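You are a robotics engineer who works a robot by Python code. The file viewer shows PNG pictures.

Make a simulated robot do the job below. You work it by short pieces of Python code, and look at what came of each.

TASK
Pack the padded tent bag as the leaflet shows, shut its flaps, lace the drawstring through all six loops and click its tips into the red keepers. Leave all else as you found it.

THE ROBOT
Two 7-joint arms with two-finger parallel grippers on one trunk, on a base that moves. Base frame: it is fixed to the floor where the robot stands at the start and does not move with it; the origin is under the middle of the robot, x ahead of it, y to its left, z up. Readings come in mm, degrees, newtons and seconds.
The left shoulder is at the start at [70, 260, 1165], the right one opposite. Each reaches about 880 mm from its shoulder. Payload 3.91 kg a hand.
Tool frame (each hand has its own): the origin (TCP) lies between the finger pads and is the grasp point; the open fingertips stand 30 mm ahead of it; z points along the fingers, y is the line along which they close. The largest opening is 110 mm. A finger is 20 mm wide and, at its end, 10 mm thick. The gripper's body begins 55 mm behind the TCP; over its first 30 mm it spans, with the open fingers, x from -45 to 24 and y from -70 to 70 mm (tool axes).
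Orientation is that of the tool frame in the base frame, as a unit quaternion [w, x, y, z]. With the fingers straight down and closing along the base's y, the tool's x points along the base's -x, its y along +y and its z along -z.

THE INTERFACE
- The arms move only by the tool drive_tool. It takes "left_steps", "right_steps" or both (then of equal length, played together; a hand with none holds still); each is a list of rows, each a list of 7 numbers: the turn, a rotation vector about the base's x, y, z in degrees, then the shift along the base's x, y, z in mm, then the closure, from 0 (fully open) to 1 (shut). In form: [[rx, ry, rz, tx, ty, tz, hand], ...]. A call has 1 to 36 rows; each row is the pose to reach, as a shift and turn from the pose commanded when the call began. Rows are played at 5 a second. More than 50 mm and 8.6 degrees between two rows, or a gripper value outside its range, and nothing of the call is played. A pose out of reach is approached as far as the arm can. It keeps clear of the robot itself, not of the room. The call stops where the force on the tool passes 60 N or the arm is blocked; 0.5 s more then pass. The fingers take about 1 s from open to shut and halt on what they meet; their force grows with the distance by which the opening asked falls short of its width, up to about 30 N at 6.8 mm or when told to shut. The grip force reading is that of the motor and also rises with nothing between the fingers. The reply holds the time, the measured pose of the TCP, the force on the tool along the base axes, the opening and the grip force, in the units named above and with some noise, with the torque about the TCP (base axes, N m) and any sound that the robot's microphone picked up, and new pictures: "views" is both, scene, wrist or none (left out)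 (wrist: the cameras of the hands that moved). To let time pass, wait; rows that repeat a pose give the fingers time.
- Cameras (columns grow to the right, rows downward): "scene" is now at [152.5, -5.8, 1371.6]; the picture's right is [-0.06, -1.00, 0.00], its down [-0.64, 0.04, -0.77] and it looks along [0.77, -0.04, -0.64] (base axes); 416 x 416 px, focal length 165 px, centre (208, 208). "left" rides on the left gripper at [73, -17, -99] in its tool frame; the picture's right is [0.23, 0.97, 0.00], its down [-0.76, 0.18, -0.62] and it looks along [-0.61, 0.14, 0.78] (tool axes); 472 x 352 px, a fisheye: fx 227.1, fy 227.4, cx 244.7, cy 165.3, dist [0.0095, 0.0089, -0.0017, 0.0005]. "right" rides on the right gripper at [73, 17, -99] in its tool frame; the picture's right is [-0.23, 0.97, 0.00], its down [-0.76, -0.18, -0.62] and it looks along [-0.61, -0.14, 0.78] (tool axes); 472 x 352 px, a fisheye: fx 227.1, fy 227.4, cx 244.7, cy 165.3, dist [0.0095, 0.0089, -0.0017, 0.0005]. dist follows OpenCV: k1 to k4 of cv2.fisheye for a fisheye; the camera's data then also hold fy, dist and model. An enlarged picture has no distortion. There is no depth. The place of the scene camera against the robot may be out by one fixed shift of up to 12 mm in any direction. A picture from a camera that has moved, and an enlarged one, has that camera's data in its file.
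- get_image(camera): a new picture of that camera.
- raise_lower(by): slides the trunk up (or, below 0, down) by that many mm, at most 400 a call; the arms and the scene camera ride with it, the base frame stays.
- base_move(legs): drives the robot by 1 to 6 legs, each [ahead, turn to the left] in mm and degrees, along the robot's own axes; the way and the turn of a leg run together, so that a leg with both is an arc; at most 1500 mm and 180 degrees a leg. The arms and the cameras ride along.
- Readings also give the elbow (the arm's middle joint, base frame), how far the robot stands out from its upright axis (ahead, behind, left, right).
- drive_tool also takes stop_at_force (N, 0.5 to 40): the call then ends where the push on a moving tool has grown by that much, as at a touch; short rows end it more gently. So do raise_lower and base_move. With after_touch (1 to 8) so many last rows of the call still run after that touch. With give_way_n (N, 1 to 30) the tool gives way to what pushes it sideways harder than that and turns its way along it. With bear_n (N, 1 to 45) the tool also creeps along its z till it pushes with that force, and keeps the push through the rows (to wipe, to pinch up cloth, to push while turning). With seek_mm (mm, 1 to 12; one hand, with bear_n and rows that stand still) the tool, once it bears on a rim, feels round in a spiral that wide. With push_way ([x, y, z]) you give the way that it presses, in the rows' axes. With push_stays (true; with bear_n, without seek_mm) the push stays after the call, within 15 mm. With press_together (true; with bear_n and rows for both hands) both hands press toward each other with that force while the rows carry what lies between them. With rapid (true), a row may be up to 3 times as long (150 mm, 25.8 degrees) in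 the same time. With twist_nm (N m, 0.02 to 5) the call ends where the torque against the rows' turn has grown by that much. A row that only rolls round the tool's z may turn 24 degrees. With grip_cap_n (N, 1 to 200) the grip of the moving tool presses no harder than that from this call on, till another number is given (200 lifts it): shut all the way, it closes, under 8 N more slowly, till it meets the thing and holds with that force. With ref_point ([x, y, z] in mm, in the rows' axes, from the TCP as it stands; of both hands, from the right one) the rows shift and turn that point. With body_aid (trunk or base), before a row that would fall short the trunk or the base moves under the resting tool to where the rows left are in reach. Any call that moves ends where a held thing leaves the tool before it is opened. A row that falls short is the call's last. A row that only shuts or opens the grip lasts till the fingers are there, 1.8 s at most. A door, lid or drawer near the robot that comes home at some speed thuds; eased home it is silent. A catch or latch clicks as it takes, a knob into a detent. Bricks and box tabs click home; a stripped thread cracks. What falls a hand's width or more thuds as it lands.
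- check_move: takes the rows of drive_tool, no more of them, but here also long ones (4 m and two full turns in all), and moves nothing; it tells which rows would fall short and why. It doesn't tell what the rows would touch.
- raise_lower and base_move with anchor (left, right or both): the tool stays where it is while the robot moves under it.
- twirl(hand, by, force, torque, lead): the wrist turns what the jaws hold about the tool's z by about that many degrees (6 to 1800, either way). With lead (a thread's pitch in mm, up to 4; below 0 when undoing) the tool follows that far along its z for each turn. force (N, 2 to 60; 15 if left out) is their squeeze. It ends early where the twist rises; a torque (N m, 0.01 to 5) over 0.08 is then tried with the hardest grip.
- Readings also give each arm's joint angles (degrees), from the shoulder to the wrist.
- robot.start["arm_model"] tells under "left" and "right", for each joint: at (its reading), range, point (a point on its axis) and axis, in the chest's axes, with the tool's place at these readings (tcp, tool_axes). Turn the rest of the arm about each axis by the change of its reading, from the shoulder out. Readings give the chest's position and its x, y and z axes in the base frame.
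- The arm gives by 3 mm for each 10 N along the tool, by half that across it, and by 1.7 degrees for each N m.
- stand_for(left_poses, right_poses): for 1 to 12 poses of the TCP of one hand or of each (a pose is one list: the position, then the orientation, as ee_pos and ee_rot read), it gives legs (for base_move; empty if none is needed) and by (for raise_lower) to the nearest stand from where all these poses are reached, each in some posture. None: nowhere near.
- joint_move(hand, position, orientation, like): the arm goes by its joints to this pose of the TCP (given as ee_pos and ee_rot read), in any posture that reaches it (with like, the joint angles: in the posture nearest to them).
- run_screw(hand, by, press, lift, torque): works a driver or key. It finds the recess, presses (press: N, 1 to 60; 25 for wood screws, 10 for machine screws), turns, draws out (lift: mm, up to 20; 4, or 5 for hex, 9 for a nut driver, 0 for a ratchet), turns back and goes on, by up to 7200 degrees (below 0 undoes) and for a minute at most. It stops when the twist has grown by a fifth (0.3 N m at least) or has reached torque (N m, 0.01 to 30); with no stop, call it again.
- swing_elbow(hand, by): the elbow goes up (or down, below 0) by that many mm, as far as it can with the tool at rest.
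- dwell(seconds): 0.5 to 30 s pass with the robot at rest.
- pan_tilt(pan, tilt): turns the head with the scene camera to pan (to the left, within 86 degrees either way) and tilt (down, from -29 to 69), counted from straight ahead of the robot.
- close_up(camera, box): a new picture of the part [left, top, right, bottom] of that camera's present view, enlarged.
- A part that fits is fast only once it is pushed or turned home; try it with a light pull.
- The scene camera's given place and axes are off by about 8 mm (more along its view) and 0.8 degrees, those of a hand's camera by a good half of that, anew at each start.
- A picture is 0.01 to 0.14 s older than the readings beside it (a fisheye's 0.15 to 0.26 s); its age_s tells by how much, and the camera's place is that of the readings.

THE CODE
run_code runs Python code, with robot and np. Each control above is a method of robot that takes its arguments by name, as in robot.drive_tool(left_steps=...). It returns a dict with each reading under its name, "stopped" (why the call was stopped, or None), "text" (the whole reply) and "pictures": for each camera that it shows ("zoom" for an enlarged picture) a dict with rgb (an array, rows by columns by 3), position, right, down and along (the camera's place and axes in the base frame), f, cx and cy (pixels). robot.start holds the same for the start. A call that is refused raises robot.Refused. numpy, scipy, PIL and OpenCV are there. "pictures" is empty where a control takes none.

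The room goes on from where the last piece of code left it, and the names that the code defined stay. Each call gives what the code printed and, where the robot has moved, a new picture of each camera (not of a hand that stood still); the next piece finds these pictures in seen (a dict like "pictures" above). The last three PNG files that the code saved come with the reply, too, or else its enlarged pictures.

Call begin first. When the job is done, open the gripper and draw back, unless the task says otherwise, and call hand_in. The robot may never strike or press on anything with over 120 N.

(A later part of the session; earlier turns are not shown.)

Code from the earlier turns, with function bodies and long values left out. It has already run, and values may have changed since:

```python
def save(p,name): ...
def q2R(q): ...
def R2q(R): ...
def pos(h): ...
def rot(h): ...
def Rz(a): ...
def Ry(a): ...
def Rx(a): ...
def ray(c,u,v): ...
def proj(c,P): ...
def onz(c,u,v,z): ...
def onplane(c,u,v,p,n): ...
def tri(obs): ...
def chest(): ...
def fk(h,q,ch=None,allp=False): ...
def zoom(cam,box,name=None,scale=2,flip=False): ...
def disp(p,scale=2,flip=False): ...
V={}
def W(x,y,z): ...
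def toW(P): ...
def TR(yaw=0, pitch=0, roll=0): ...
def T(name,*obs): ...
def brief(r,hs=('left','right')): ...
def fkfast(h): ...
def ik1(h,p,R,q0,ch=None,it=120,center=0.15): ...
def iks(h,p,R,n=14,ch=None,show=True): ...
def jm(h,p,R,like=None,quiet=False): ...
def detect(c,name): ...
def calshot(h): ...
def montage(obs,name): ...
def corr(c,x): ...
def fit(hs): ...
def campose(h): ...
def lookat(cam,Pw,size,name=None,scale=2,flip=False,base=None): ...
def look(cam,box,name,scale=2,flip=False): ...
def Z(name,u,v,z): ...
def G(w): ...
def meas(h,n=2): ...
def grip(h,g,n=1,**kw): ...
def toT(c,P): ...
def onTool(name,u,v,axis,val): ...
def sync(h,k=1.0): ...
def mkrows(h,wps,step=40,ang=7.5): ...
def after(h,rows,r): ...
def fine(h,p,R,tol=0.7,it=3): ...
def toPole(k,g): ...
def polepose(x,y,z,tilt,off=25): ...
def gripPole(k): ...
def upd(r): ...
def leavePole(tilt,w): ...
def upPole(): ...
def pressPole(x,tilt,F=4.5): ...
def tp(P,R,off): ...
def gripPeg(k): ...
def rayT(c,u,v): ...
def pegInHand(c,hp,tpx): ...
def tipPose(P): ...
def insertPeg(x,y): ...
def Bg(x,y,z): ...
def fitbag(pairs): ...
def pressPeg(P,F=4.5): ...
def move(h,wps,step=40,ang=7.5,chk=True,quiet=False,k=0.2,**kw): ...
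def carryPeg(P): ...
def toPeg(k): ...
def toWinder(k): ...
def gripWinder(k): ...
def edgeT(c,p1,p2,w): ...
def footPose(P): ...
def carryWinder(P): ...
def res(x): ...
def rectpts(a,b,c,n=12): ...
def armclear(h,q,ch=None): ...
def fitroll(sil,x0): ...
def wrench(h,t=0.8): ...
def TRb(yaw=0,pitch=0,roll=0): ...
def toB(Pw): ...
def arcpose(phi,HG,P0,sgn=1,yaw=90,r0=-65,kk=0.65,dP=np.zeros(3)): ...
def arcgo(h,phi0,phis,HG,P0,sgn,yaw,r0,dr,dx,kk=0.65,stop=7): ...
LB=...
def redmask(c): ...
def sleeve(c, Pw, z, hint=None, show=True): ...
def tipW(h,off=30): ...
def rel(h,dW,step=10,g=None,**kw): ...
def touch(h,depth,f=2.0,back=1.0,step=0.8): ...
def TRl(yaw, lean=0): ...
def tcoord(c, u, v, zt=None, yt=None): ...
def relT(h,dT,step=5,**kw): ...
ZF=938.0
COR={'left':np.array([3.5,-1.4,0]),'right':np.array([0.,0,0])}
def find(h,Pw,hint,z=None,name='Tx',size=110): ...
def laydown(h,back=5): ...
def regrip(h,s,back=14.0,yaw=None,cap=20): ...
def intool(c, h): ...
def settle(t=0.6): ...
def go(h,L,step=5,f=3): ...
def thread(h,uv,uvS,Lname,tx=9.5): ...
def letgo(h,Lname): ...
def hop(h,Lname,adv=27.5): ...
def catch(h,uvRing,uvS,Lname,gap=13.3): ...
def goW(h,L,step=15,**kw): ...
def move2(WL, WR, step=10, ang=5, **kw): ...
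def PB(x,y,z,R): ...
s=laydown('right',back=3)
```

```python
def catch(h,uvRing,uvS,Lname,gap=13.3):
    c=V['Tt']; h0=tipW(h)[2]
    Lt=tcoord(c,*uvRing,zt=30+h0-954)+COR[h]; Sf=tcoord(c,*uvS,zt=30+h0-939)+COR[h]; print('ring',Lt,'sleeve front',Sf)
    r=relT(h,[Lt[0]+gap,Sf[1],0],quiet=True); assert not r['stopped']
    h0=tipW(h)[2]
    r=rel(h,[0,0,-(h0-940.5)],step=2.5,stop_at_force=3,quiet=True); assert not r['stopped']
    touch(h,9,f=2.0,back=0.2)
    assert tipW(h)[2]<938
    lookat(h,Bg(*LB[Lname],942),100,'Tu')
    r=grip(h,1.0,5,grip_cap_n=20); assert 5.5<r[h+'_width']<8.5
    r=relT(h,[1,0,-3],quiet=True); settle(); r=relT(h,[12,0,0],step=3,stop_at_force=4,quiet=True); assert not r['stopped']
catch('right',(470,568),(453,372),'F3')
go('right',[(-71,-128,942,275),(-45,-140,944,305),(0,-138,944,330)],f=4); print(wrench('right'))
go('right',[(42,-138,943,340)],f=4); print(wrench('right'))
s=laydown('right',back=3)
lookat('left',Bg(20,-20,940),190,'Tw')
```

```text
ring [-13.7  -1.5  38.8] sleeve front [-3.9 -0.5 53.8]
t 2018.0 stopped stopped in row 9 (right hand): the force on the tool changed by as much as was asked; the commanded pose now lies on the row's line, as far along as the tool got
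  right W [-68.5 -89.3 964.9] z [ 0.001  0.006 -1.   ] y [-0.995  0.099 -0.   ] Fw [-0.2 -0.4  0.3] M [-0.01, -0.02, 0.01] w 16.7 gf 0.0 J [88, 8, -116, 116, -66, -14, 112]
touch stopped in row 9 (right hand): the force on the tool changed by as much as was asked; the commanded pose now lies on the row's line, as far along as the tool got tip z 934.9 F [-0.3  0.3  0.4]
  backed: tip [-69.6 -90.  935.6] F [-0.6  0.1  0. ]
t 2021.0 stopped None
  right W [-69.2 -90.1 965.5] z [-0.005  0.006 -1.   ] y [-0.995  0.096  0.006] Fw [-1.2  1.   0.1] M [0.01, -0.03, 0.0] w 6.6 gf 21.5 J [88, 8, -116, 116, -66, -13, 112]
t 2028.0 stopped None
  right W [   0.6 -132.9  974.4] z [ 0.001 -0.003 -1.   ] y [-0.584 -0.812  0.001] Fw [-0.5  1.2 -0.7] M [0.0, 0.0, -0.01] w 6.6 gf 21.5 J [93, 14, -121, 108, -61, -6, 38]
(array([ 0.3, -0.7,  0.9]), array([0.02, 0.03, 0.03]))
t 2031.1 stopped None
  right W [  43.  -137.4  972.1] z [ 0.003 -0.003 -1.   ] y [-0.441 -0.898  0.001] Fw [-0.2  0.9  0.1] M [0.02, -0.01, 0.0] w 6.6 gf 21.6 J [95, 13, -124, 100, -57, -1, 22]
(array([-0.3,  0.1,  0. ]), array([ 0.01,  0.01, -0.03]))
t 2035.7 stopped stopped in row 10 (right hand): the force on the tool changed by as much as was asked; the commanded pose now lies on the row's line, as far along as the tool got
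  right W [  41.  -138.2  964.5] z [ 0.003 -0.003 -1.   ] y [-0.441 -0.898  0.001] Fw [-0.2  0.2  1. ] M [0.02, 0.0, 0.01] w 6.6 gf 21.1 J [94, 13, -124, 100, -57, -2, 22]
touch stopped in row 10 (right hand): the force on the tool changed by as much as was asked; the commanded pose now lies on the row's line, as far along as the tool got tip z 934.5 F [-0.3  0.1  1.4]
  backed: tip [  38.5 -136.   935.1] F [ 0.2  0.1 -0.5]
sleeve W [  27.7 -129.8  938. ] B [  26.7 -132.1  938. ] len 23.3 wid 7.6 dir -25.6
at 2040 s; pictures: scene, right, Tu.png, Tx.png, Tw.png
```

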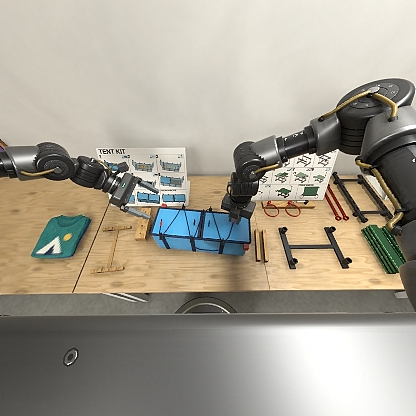

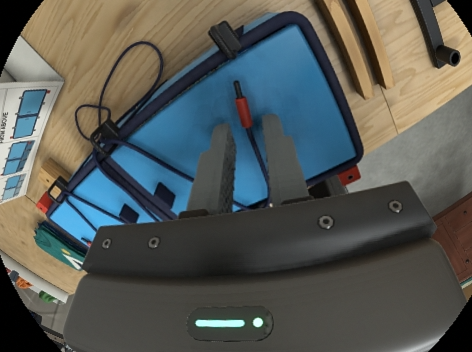

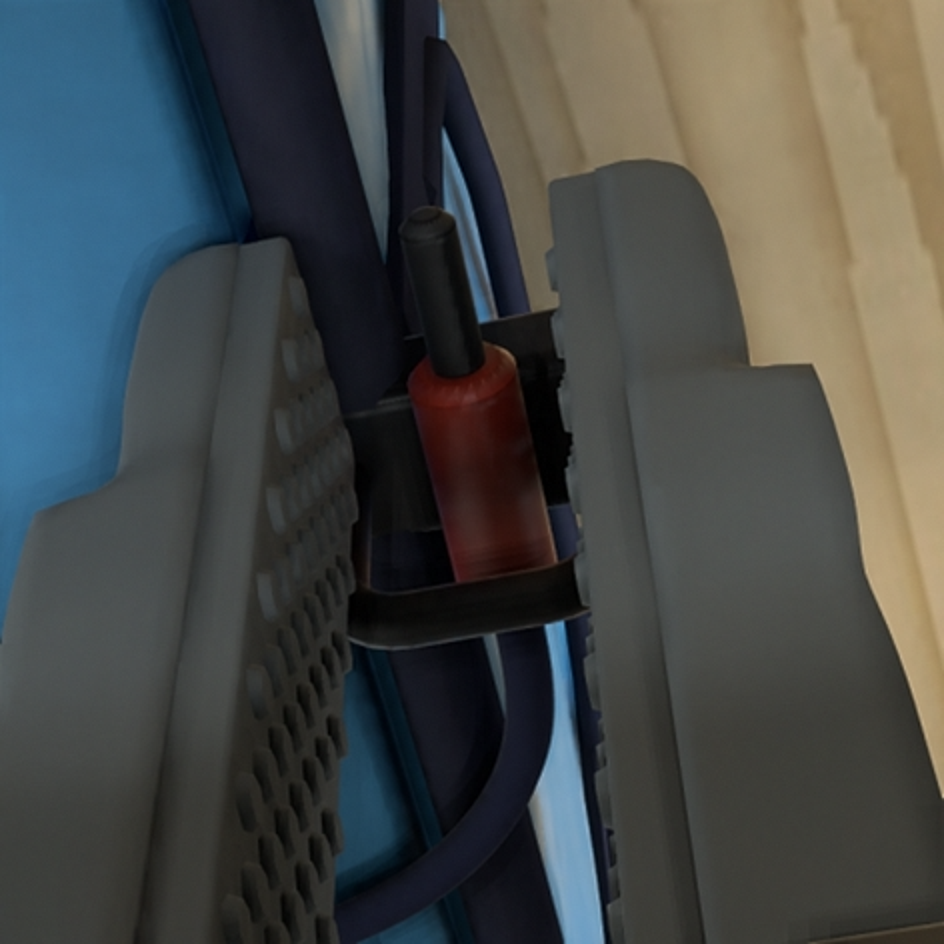

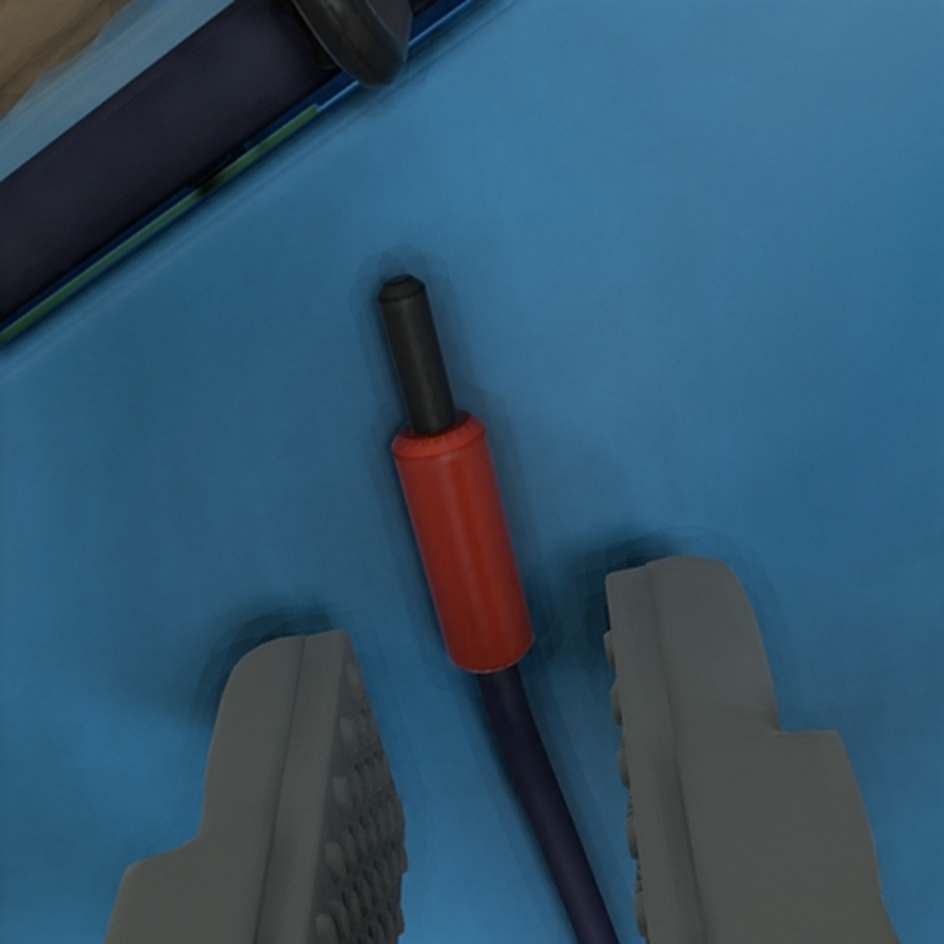

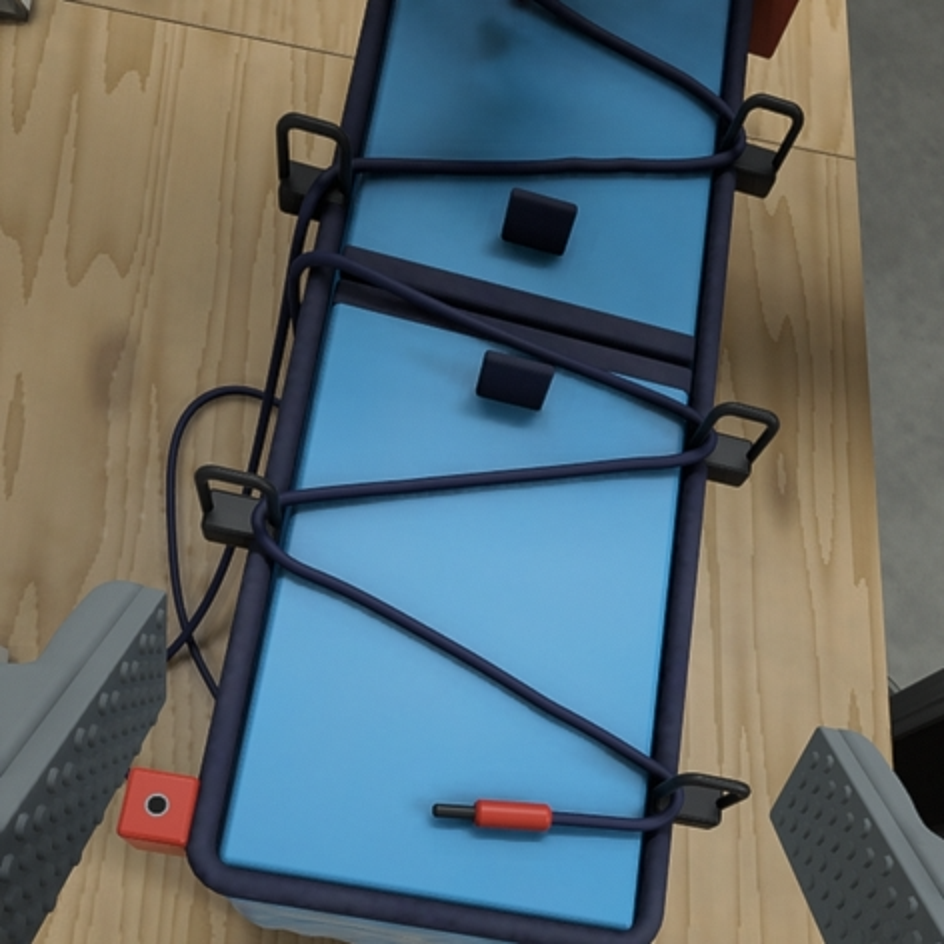

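```python
c=regrip('right',s,back=13.5)
go('right',[(40,-120,942,345),(104,-119,942,348)],f=4); print(wrench('right'))
go('right',[(92,-108,942,318),(80,-103,941,285),(73,-102,940,270)],f=4)
fine('right',toW(tp(Bg(73,-102,939.5),TRb(90),30)),TRb(90)); settle(0.6)
c=lookat('right',Bg(73,-131,942),120,'Tl')
```

```text
t 2048.6 stopped stopped in row 10 (right hand): the force on the tool changed by as much as was asked; the commanded pose now lies on the row's line, as far along as the tool got
  right W [  17.6 -124.9  964.4] z [ 0.003 -0.003 -1.   ] y [-0.437 -0.899  0.001] Fw [ 0.  -0.4  1.3] M [0.02, 0.02, 0.01] w 19.8 gf 0.0 J [93, 12, -122, 104, -59, -4, 26]
touch stopped in row 10 (right hand): the force on the tool changed by as much as was asked; the commanded pose now lies on the row's line, as far along as the tool got tip z 934.4 F [-0.1 -0.2  0.7]
  backed: tip [  16.  -123.6  935. ] F [ 0.2 -0.   0.3]
t 2052.0 stopped None
  right W [  15.4 -123.   964.7] z [ 0.009 -0.005 -1.   ] y [-0.436 -0.9    0.   ] Fw [-1.  -0.1 -0.1] M [0.0, -0.02, -0.01] w 6.6 gf 25.8 J [93, 12, -122, 104, -59, -5, 26]
t 2057.6 stopped None
  right W [ 104.5 -123.8  972.8] z [ 0.004 -0.001 -1.   ] y [-0.305 -0.952 -0.   ] Fw [-0.6  0.3 -0.2] M [0.04, -0.02, 0.03] w 6.6 gf 25.8 J [94, 9, -124, 83, -57, 7, 4]
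(array([-0.1,  1.1, -0.1]), array([0.02, 0.01, 0.02]))
t 2062.4 stopped None
  right W [  75.7 -102.7  968.3] z [ 0.004 -0.002 -1.   ] y [-0.995  0.096 -0.004] Fw [0.8 0.5 1. ] M [0.0, 0.0, 0.02] w 6.6 gf 25.5 J [88, 10, -110, 87, -69, -2, 83]
at 2069 s; pictures: scene, right, Tk.png, Tl.png
```

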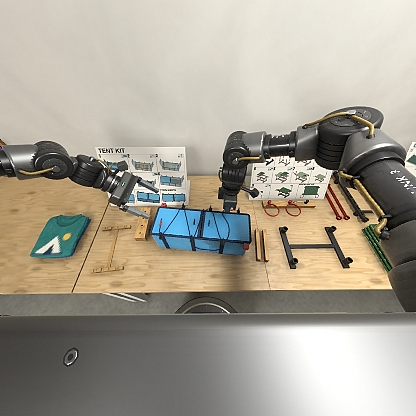

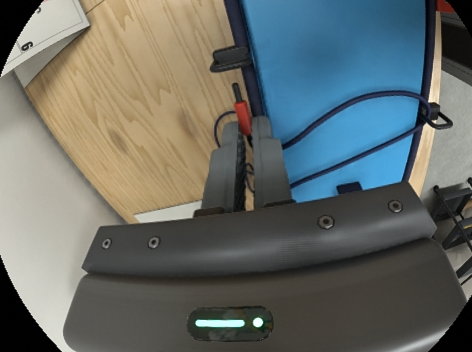

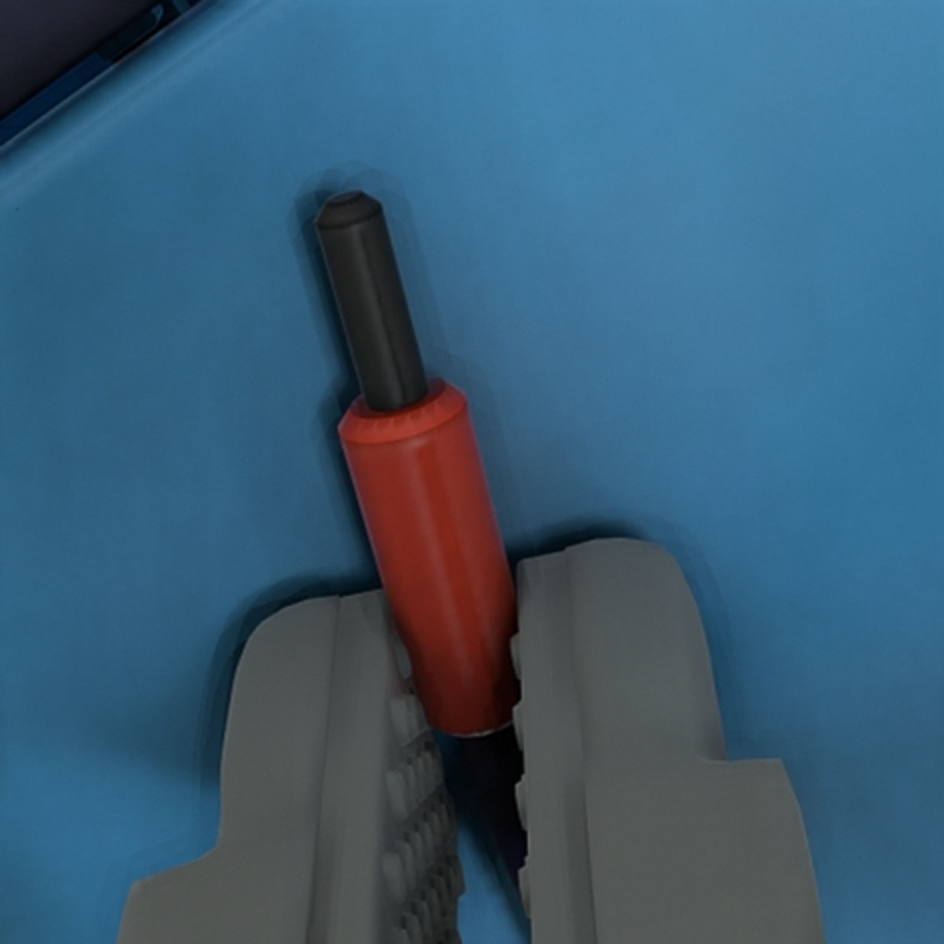

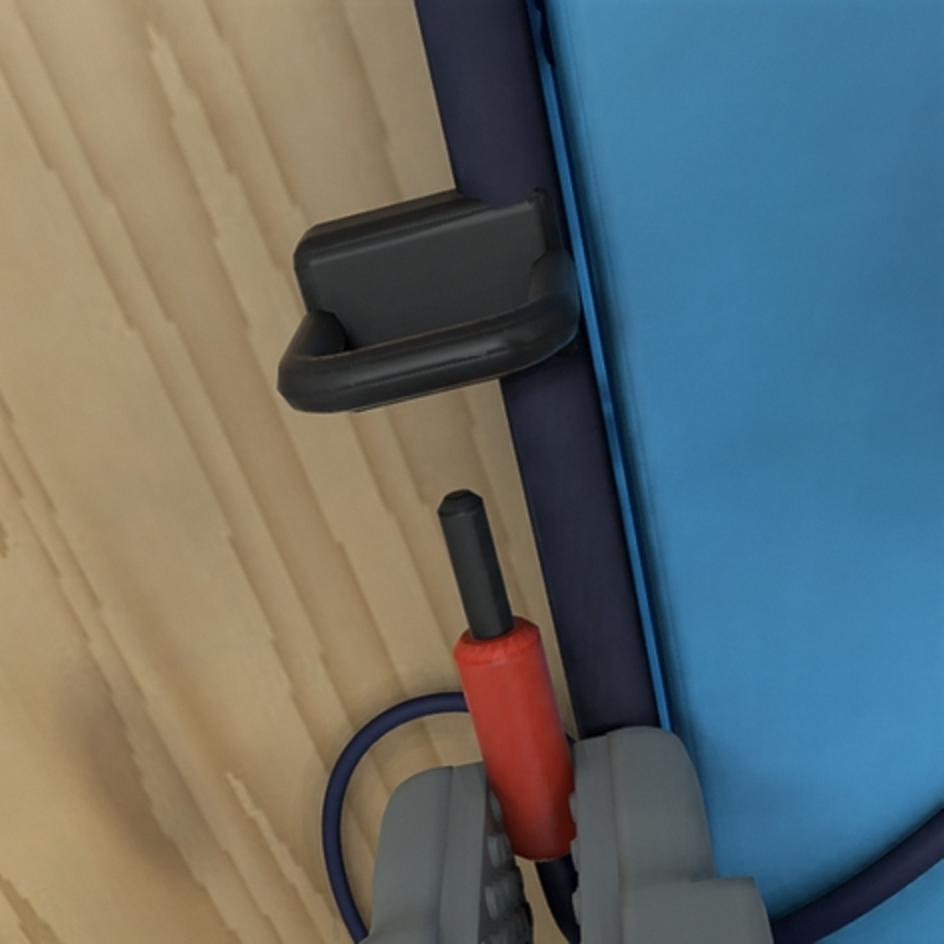

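```python
thread('right',(430,357),(496,638),'R3',tx=11.3)
letgo('right','R3')
```

```text
ring [46.1  2.1 14.9] sleeve front [20.   0.1 26.3]
push None (array([ 0.3, -0.1, -0.1]), array([-0.01,  0.03,  0.01])) [  72.1 -135.7  941.2]
t 2075.9 stopped stopped in row 9 (right hand): the force on the tool changed by as much as was asked; the commanded pose now lies on the row's line, as far along as the tool got
  right W [  73.7 -138.8  965.3] z [ 0.002 -0.003 -1.   ] y [-0.995  0.097 -0.003] Fw [-0.6 -0.5  1. ] M [-0.04, 0.01, -0.01] w 6.6 gf 25.2 J [87, 15, -111, 90, -69, -3, 81]
touch stopped in row 9 (right hand): the force on the tool changed by as much as was asked; the commanded pose now lies on the row's line, as far along as the tool got tip z 935.3 F [-0.4 -0.7  1.6]
  backed: tip [  73.  -137.8  936.1] F [-0.3  0.1 -0.4]
at 2079 s; pictures: scene, right, Tr.png, Ts.png
```

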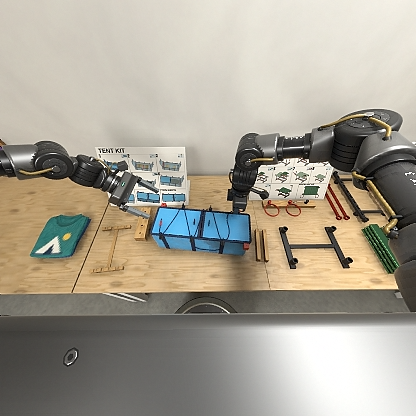

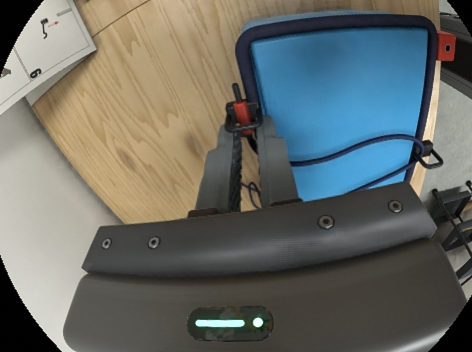

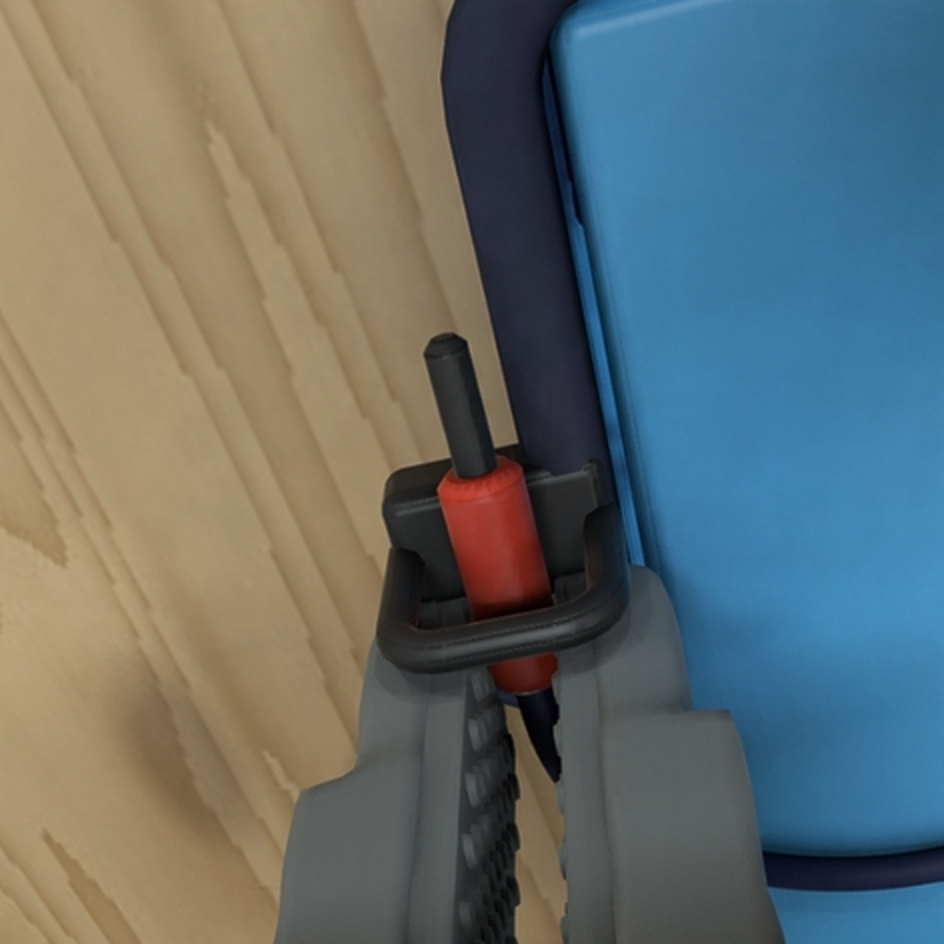

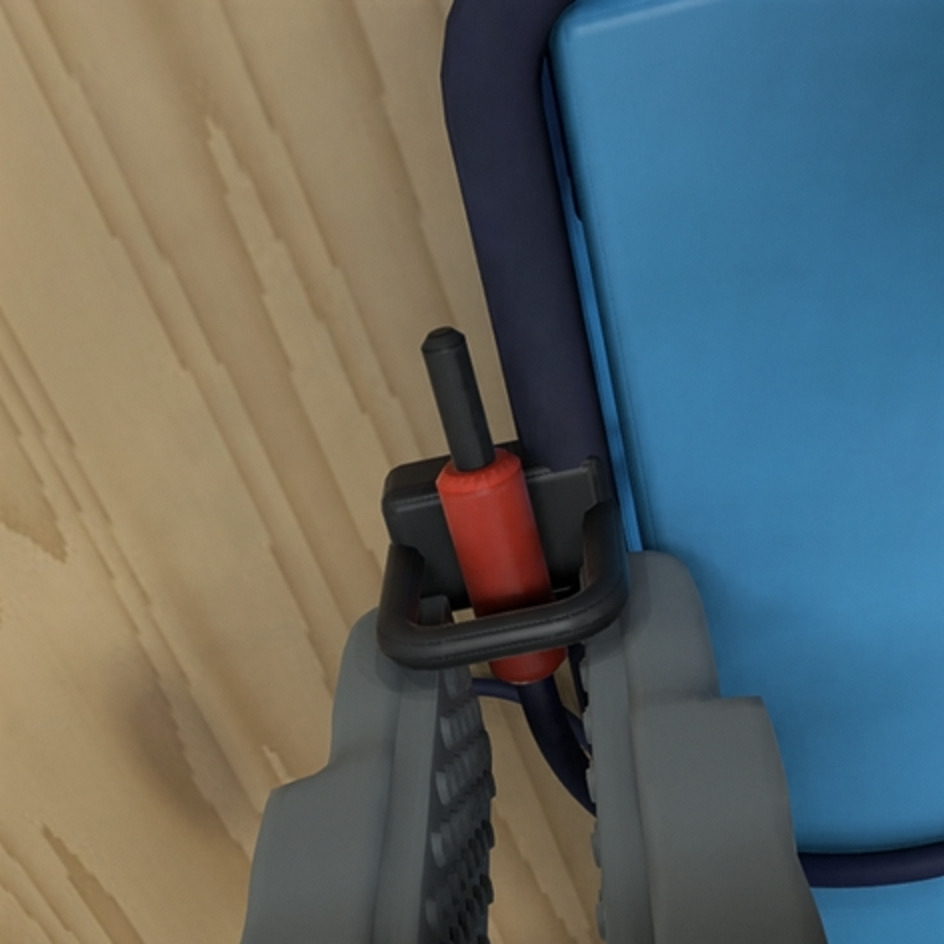

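```python
relT('right',[-3,0,-0.3],step=1.5,quiet=True)
r=grip('right',1.0,4,grip_cap_n=15); assert 5.5<r['right_width']<8.5
relT('right',[0,0,-1.2],quiet=True)
r=relT('right',[4.5,0,0],step=0.8,stop_at_force=2.5,quiet=True)
letgo('right','R3')
c=hop('right','R3',adv=27.5); print(toB(tipW('right')))
```

```text
t 2081.6 stopped None
  right W [  73.6 -137.3  966.5] z [ 0.002 -0.003 -1.   ] y [-0.995  0.097 -0.003] Fw [-0.  -0.2 -0.6] M [-0.03, 0.01, 0.03] w 7.1 gf 21.1 J [87, 15, -110, 90, -69, -3, 81]
t 2086.6 stopped None
  right W [  73.4 -140.2  968.2] z [-0.001  0.002 -1.   ] y [-0.995  0.096  0.001] Fw [1.5 1.4 1.4] M [0.02, -0.02, 0.0] w 16.8 gf 0.1 J [88, 16, -110, 91, -69, -2, 81]
[  73.53119957 -164.70611865  963.60005999]
at 2091 s; pictures: scene, right, Ts.png, Tt.png
```

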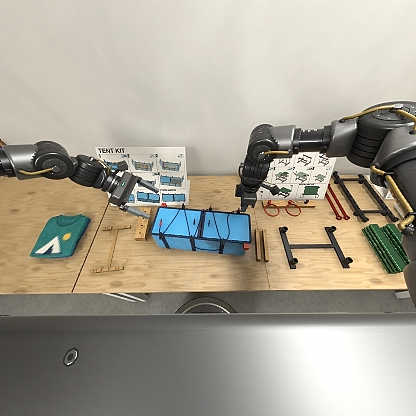

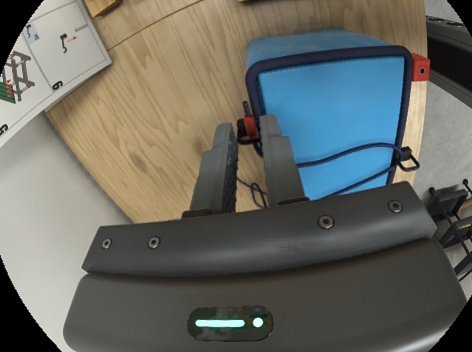

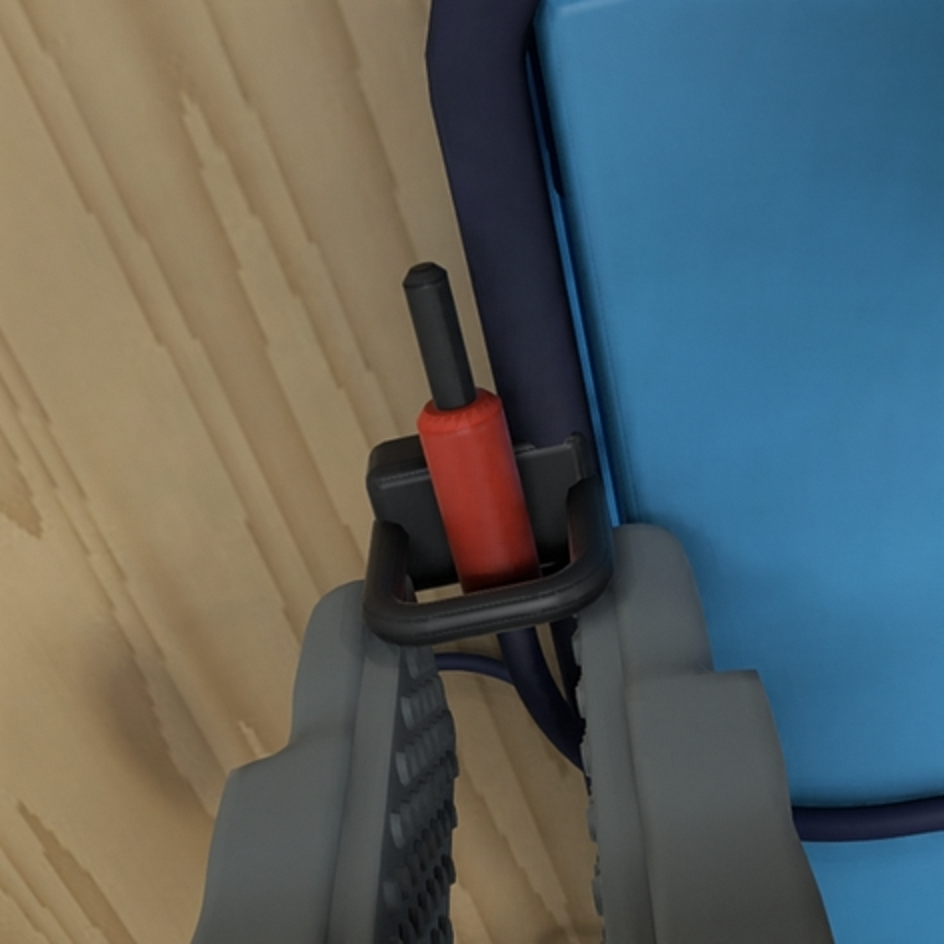

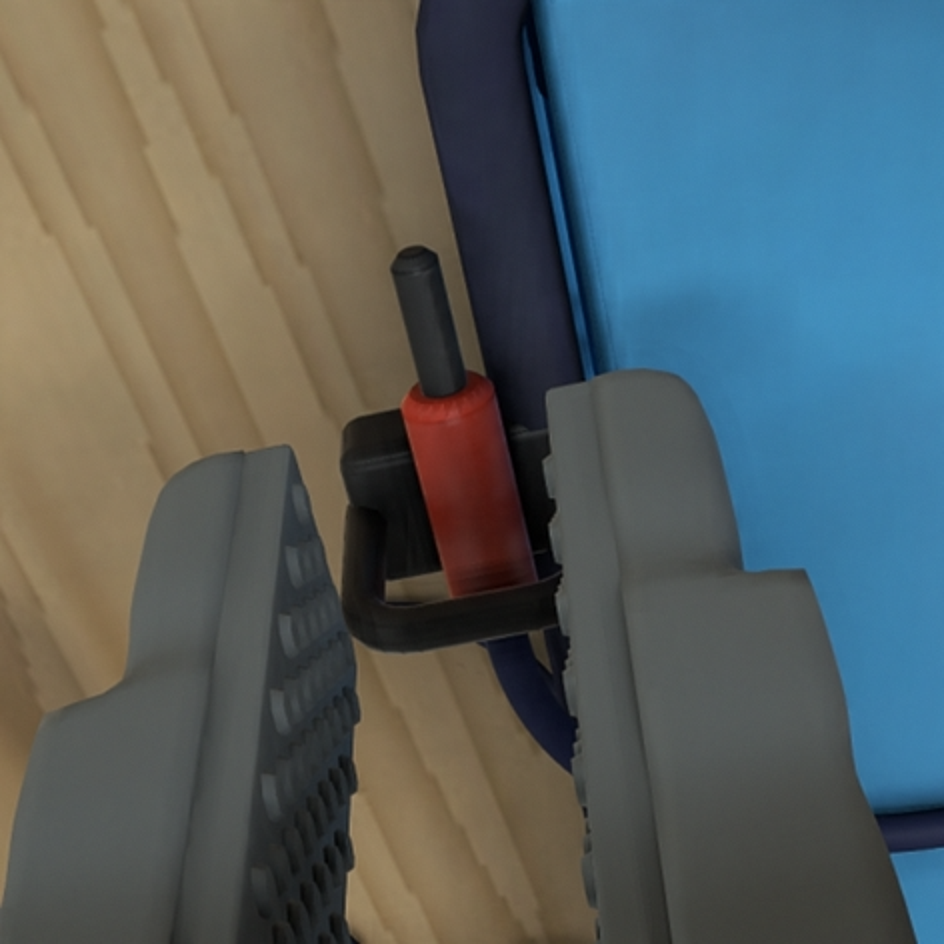

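```python
catch('right',(470,619),(447,392),'R3')
go('right',[(71,-190,942,268),(55,-230,965,255)],f=4); print(wrench('right'))
go('right',[(35,-275,1005,245)],f=4); print(wrench('right'))
for lab,P,R in [('pick 150',(-30,-168,941),TRl(330,45)),('pick 135',(-30,-168,941),TRl(315,45)),('pick 175',(-30,-168,941),TRl(355,45)),('pick 225',(20,-170,941),TRl(45,45)),('pick 250',(20,-170,941),TRl(70,45)),('insert',(-79,-179,950),TRb(90,0,45))]:
    print(lab); o=iks('right',tp(Bg(*P),R,30),R,n=8)
lookat('left',Bg(20,-40,940),190,'Tw')
```

```text
ring [-16.3  -0.3  39.6] sleeve front [-3.3  0.9 54.6]
t 2092.9 stopped stopped in row 6 (right hand): the force on the tool changed by as much as was asked; the commanded pose now lies on the row's line, as far along as the tool got
  right W [  69.4 -163.6  983.9] z [-0.001  0.002 -1.   ] y [-0.995  0.096  0.001] Fw [ 0.4 -0.2  0.4] M [0.04, 0.01, 0.01] w 16.8 gf 0.1 J [89, 20, -109, 94, -71, -2, 80]
Traceback (most recent call last):
  File "code206", line 2, in <module>
    catch('right',(470,619),(447,392),'R3')
    ~~~~~^^^^^^^^^^^^^^^^^^^^^^^^^^^^^^^^^^
  File "code202", line 7, in catch
    r=rel(h,[0,0,-(h0-940.5)],step=2.5,stop_at_force=3,quiet=True); assert not r['stopped']
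                                                                           ^^^^^^^^^^^^^^^^
AssertionError
at 2093 s; pictures: scene, right
```

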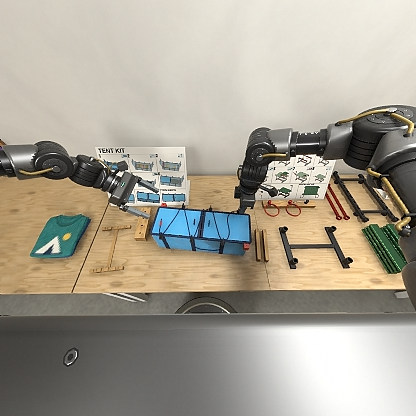

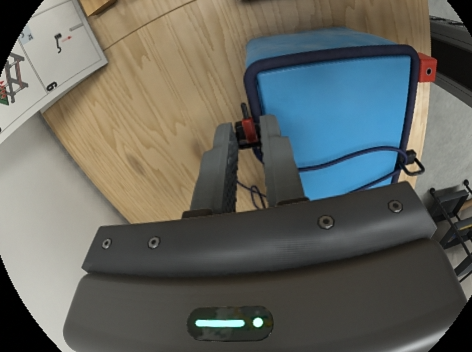

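```python
h='right'
r=relT(h,[1,0,-2],quiet=True); r=relT(h,[2.5,0,0],quiet=True); settle()
h0=tipW(h)[2]
r=rel(h,[0,0,-(h0-940.5)],step=2.5,stop_at_force=3,quiet=True); assert not r['stopped']
touch(h,9,f=2.0,back=0.2); assert tipW(h)[2]<938
lookat(h,Bg(*LB['R3'],942),100,'Tu')
r=grip(h,1.0,5,grip_cap_n=20); assert 5.5<r[h+'_width']<8.5
r=relT(h,[1,0,-3],quiet=True); settle(); r=relT(h,[12,0,0],step=3,stop_at_force=4,quiet=True); assert not r['stopped']
go('right',[(71,-190,942,268),(55,-230,965,255)],f=4); print(wrench('right'))
go('right',[(35,-275,1005,245)],f=4); print(wrench('right'))
for lab,P,R in [('pick 150',(-30,-168,941),TRl(330,45)),('pick 135',(-30,-168,941),TRl(315,45)),('pick 175',(-30,-168,941),TRl(355,45)),('pick 225',(20,-170,941),TRl(45,45)),('pick 250',(20,-170,941),TRl(70,45)),('insert',(-79,-179,950),TRb(90,0,45))]:
    print(lab); o=iks('right',tp(Bg(*P),R,30),R,n=8)
lookat('left',Bg(20,-40,940),190,'Tw')
```

```text
t 2098.8 stopped stopped in row 8 (right hand): the force on the tool changed by as much as was asked; the commanded pose now lies on the row's line, as far along as the tool got
  right W [  68.9 -166.1  964.3] z [-0.001  0.002 -1.   ] y [-0.995  0.096  0.001] Fw [-0.4 -0.7  1.1] M [0.04, -0.01, 0.0] w 16.8 gf 0.1 J [87, 20, -110, 93, -69, -4, 79]
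touch stopped in row 8 (right hand): the force on the tool changed by as much as was asked; the commanded pose now lies on the row's line, as far along as the tool got tip z 934.3 F [-1.4  0.1  0.6]
  backed: tip [  70.4 -165.1  936.4] F [-0.1 -0.2  0. ]
t 2102.1 stopped None
  right W [  70.4 -165.   966.1] z [-0.001  0.002 -1.   ] y [-0.995  0.096  0.001] Fw [ 1.1 -0.2  0.7] M [0.0, -0.02, 0.04] w 6.8 gf 24.2 J [87, 20, -110, 93, -70, -4, 79]
t 2108.1 stopped None
  right W [  46.6 -231.1  995.3] z [ 0.002  0.001 -1.   ] y [-0.935  0.356 -0.001] Fw [ 0.1  0.7 -0.6] M [0.0, 0.01, 0.01] w 6.8 gf 24.3 J [89, 31, -107, 104, -73, -5, 94]
(array([ 0.3,  1.1, -0.6]), array([ 0.  ,  0.01, -0.01]))
t 2112.2 stopped None
  right W [  21.8 -273.4 1034.3] z [ 0.003 -0.001 -1.   ] y [-0.859  0.512 -0.003] Fw [-0.6  1.8  0. ] M [-0.01, 0.03, 0.03] w 6.8 gf 24.4 J [99, 37, -114, 115, -70, -1, 107]
(array([ 1. ,  0.1, -0.6]), array([ 0.05, -0.01, -0.03]))
pick 150
    [  89   25 -130   87  -40   45 -166] margin 6 elbowW [ -22. -405. 1323.]
    [  92  -13  145   79   79   31 -108] margin 2 elbowW [  -5. -198. 1331.]
pick 135
    [  82   36 -115   94  -45   34 -158] margin 14 elbowW [ -57. -467. 1288.]
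    [  93  -11  145   88   79   21 -106] margin 2 elbowW [  -2. -211. 1338.]
pick 175
    [  90  -18  145   68   79   46 -114] margin 2 elbowW [ -12. -168. 1319.]
pick 225
pick 250
insert
    [ 46  59 -75 126 -41  -8  53] margin 18 elbowW [-212. -579. 1197.]
    [ 92  -4 147 125  83 -12  64] margin 0 elbowW [   2. -259. 1332.]
at 2113 s; pictures: scene, right, Tu.png, Tw.png
```

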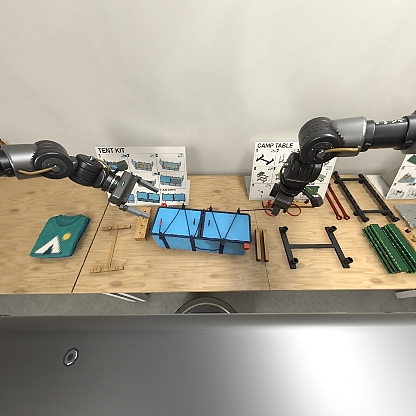

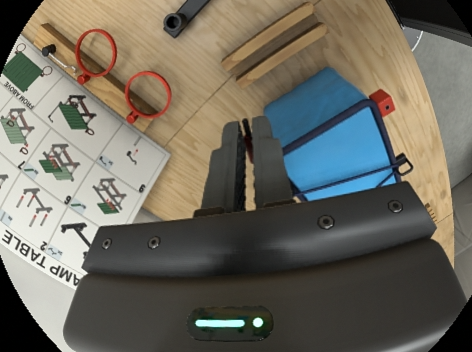

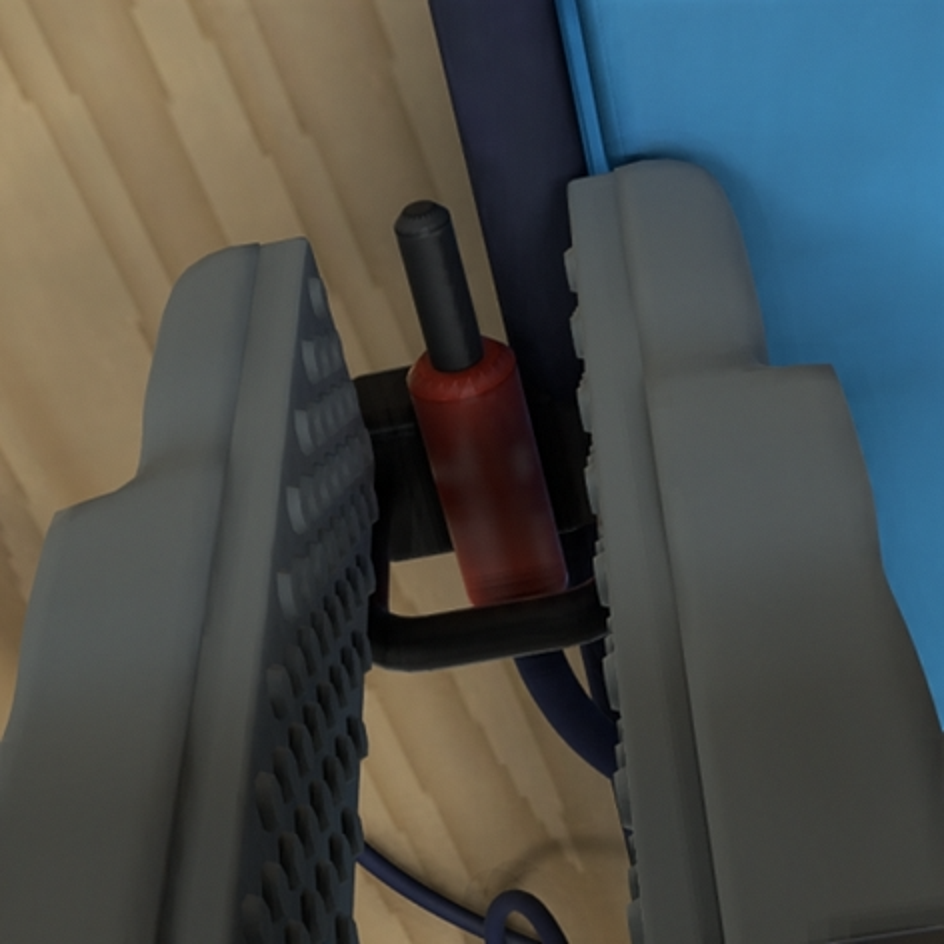

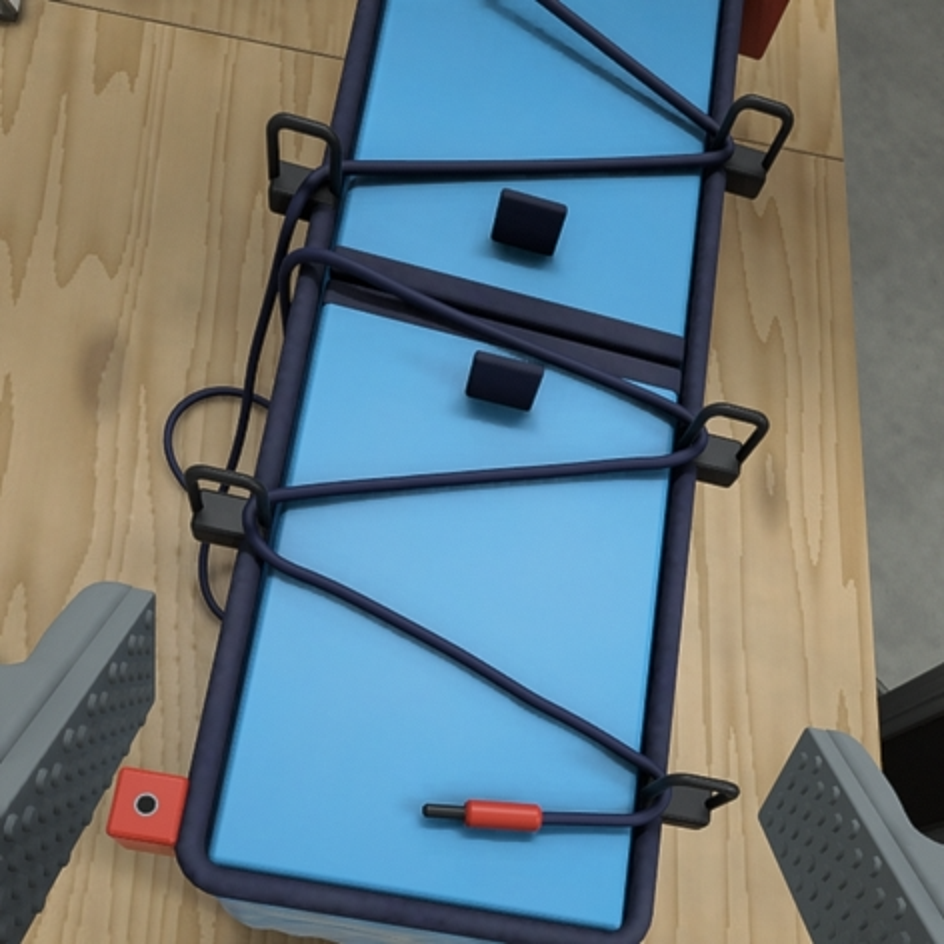

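```python
go('right',[(-10,-245,975,230),(-42,-200,952,218),(-50,-172,944,214)],f=4,step=8)
h='right'
rel(h,[0,0,-4],step=2,quiet=True,stop_at_force=3)
touch(h,9,f=2.0,back=0.5)
move(h,[(None,None,G(10)),(None,None,G(14)),(None,None,G(20)),(None,None,G(20))],chk=False,k=0,quiet=True)
rel(h,[0,0,30],step=6,quiet=True)
relT(h,[-30,0,0],step=10,quiet=True); settle()
s=find(h,Bg(-41,-166,ZF),(-1,-0.3),size=170)
```

```text
t 2119.9 stopped None
  right W [ -52.3 -161.2  973.3] z [-0.006 -0.003 -1.   ] y [-0.47   0.883 -0.   ] Fw [-0.3 -0.4  0.3] M [-0.03, 0.01, 0.05] w 6.8 gf 24.2 J [88, 21, -113, 121, -70, -13, 161]
t 2123.3 stopped stopped in row 10 (right hand): the force on the tool changed by as much as was asked; the commanded pose now lies on the row's line, as far along as the tool got
  right W [ -52.7 -160.1  964.6] z [-0.008 -0.003 -1.   ] y [-0.47   0.883  0.001] Fw [ 0.2 -0.1 -0.3] M [-0.02, 0.01, 0.0] w 6.8 gf 24.2 J [87, 20, -113, 120, -70, -14, 160]
touch stopped in row 10 (right hand): the force on the tool changed by as much as was asked; the commanded pose now lies on the row's line, as far along as the tool got tip z 934.6 F [-0.1  0.7 -1. ]
  backed: tip [ -51.8 -161.3  935.4] F [ 0.9  0.2 -1.2]
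sleeve W [ -43.1 -154.1  938. ] B [ -41.2 -163.5  938. ] len 22.6 wid 7.2 dir -152.7
at 2129 s; pictures: scene, right, Tx.png
```

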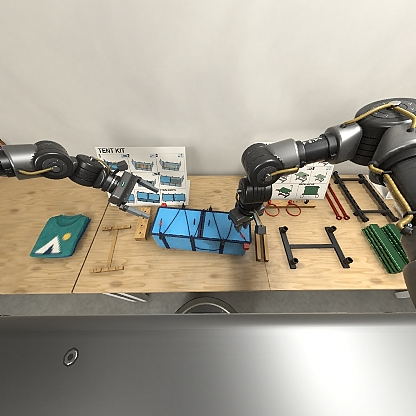

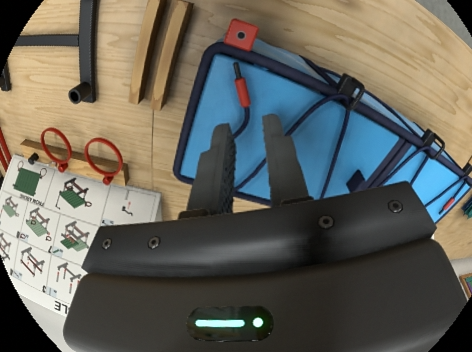

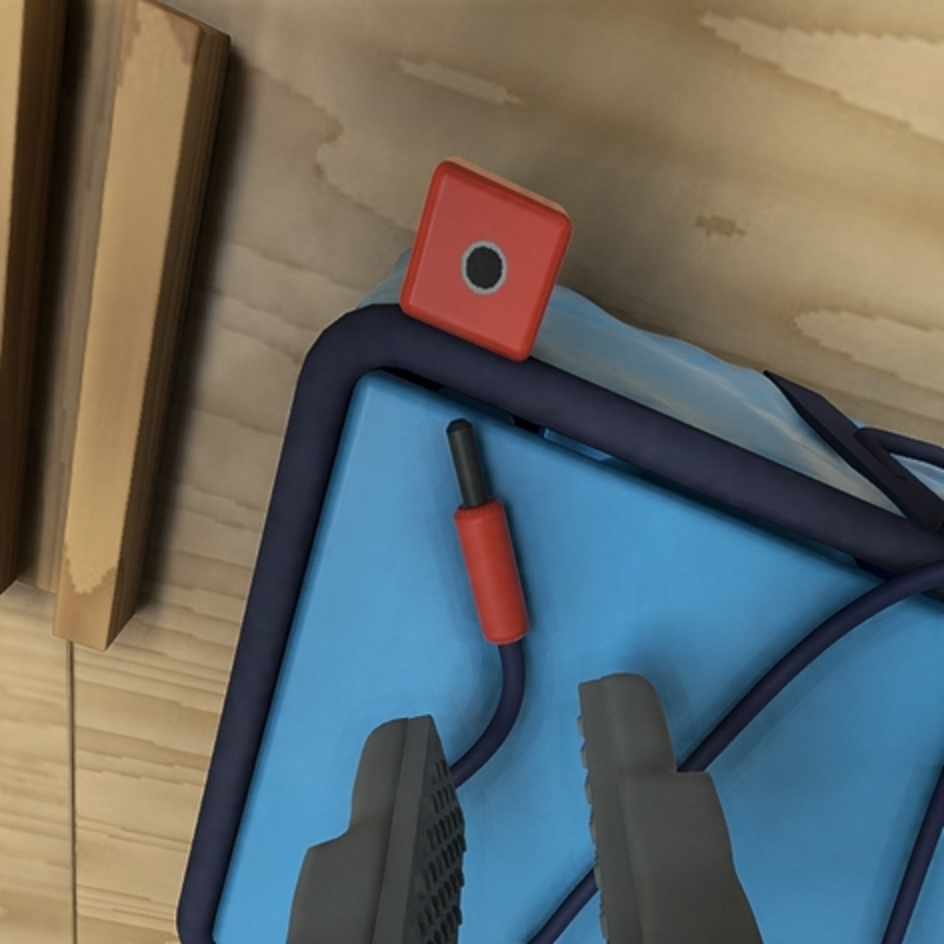

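```python
print('kF',toB(Z('Tx',485,267,935.5)))
Pg=s['c']-6*s['d']; yw=s['ang']%360
r=move('right',[(tp(Pg+[0,0,35],TR(120),30),TR(120),G(18)),(tp(Pg+[0,0,16],TR(yw),30),TR(yw),G(18))],step=15); assert not r['stopped']
fine('right',toW(tp(Pg+[0,0,14],TR(yw),30)),TR(yw)); settle()
s=find('right',s['c'],s['d'])
```

```text
kF [ -77.48624132 -178.58013193  935.5       ]
t 2134.9 stopped None
  right W [ -38.1 -150.6  985.4] z [-0.006 -0.003 -1.   ] y [ 0.458 -0.889  0.   ] Fw [0.7 0.3 0. ] M [0.0, -0.01, 0.0] w 17.5 gf 0.0 J [96, 17, -120, 120, -62, -8, -18]
sleeve W [ -42.4 -154.2  938. ] B [ -40.6 -163.5  938. ] len 23.7 wid 7.6 dir -152.1
at 2141 s; pictures: scene, right, Tx.png
```

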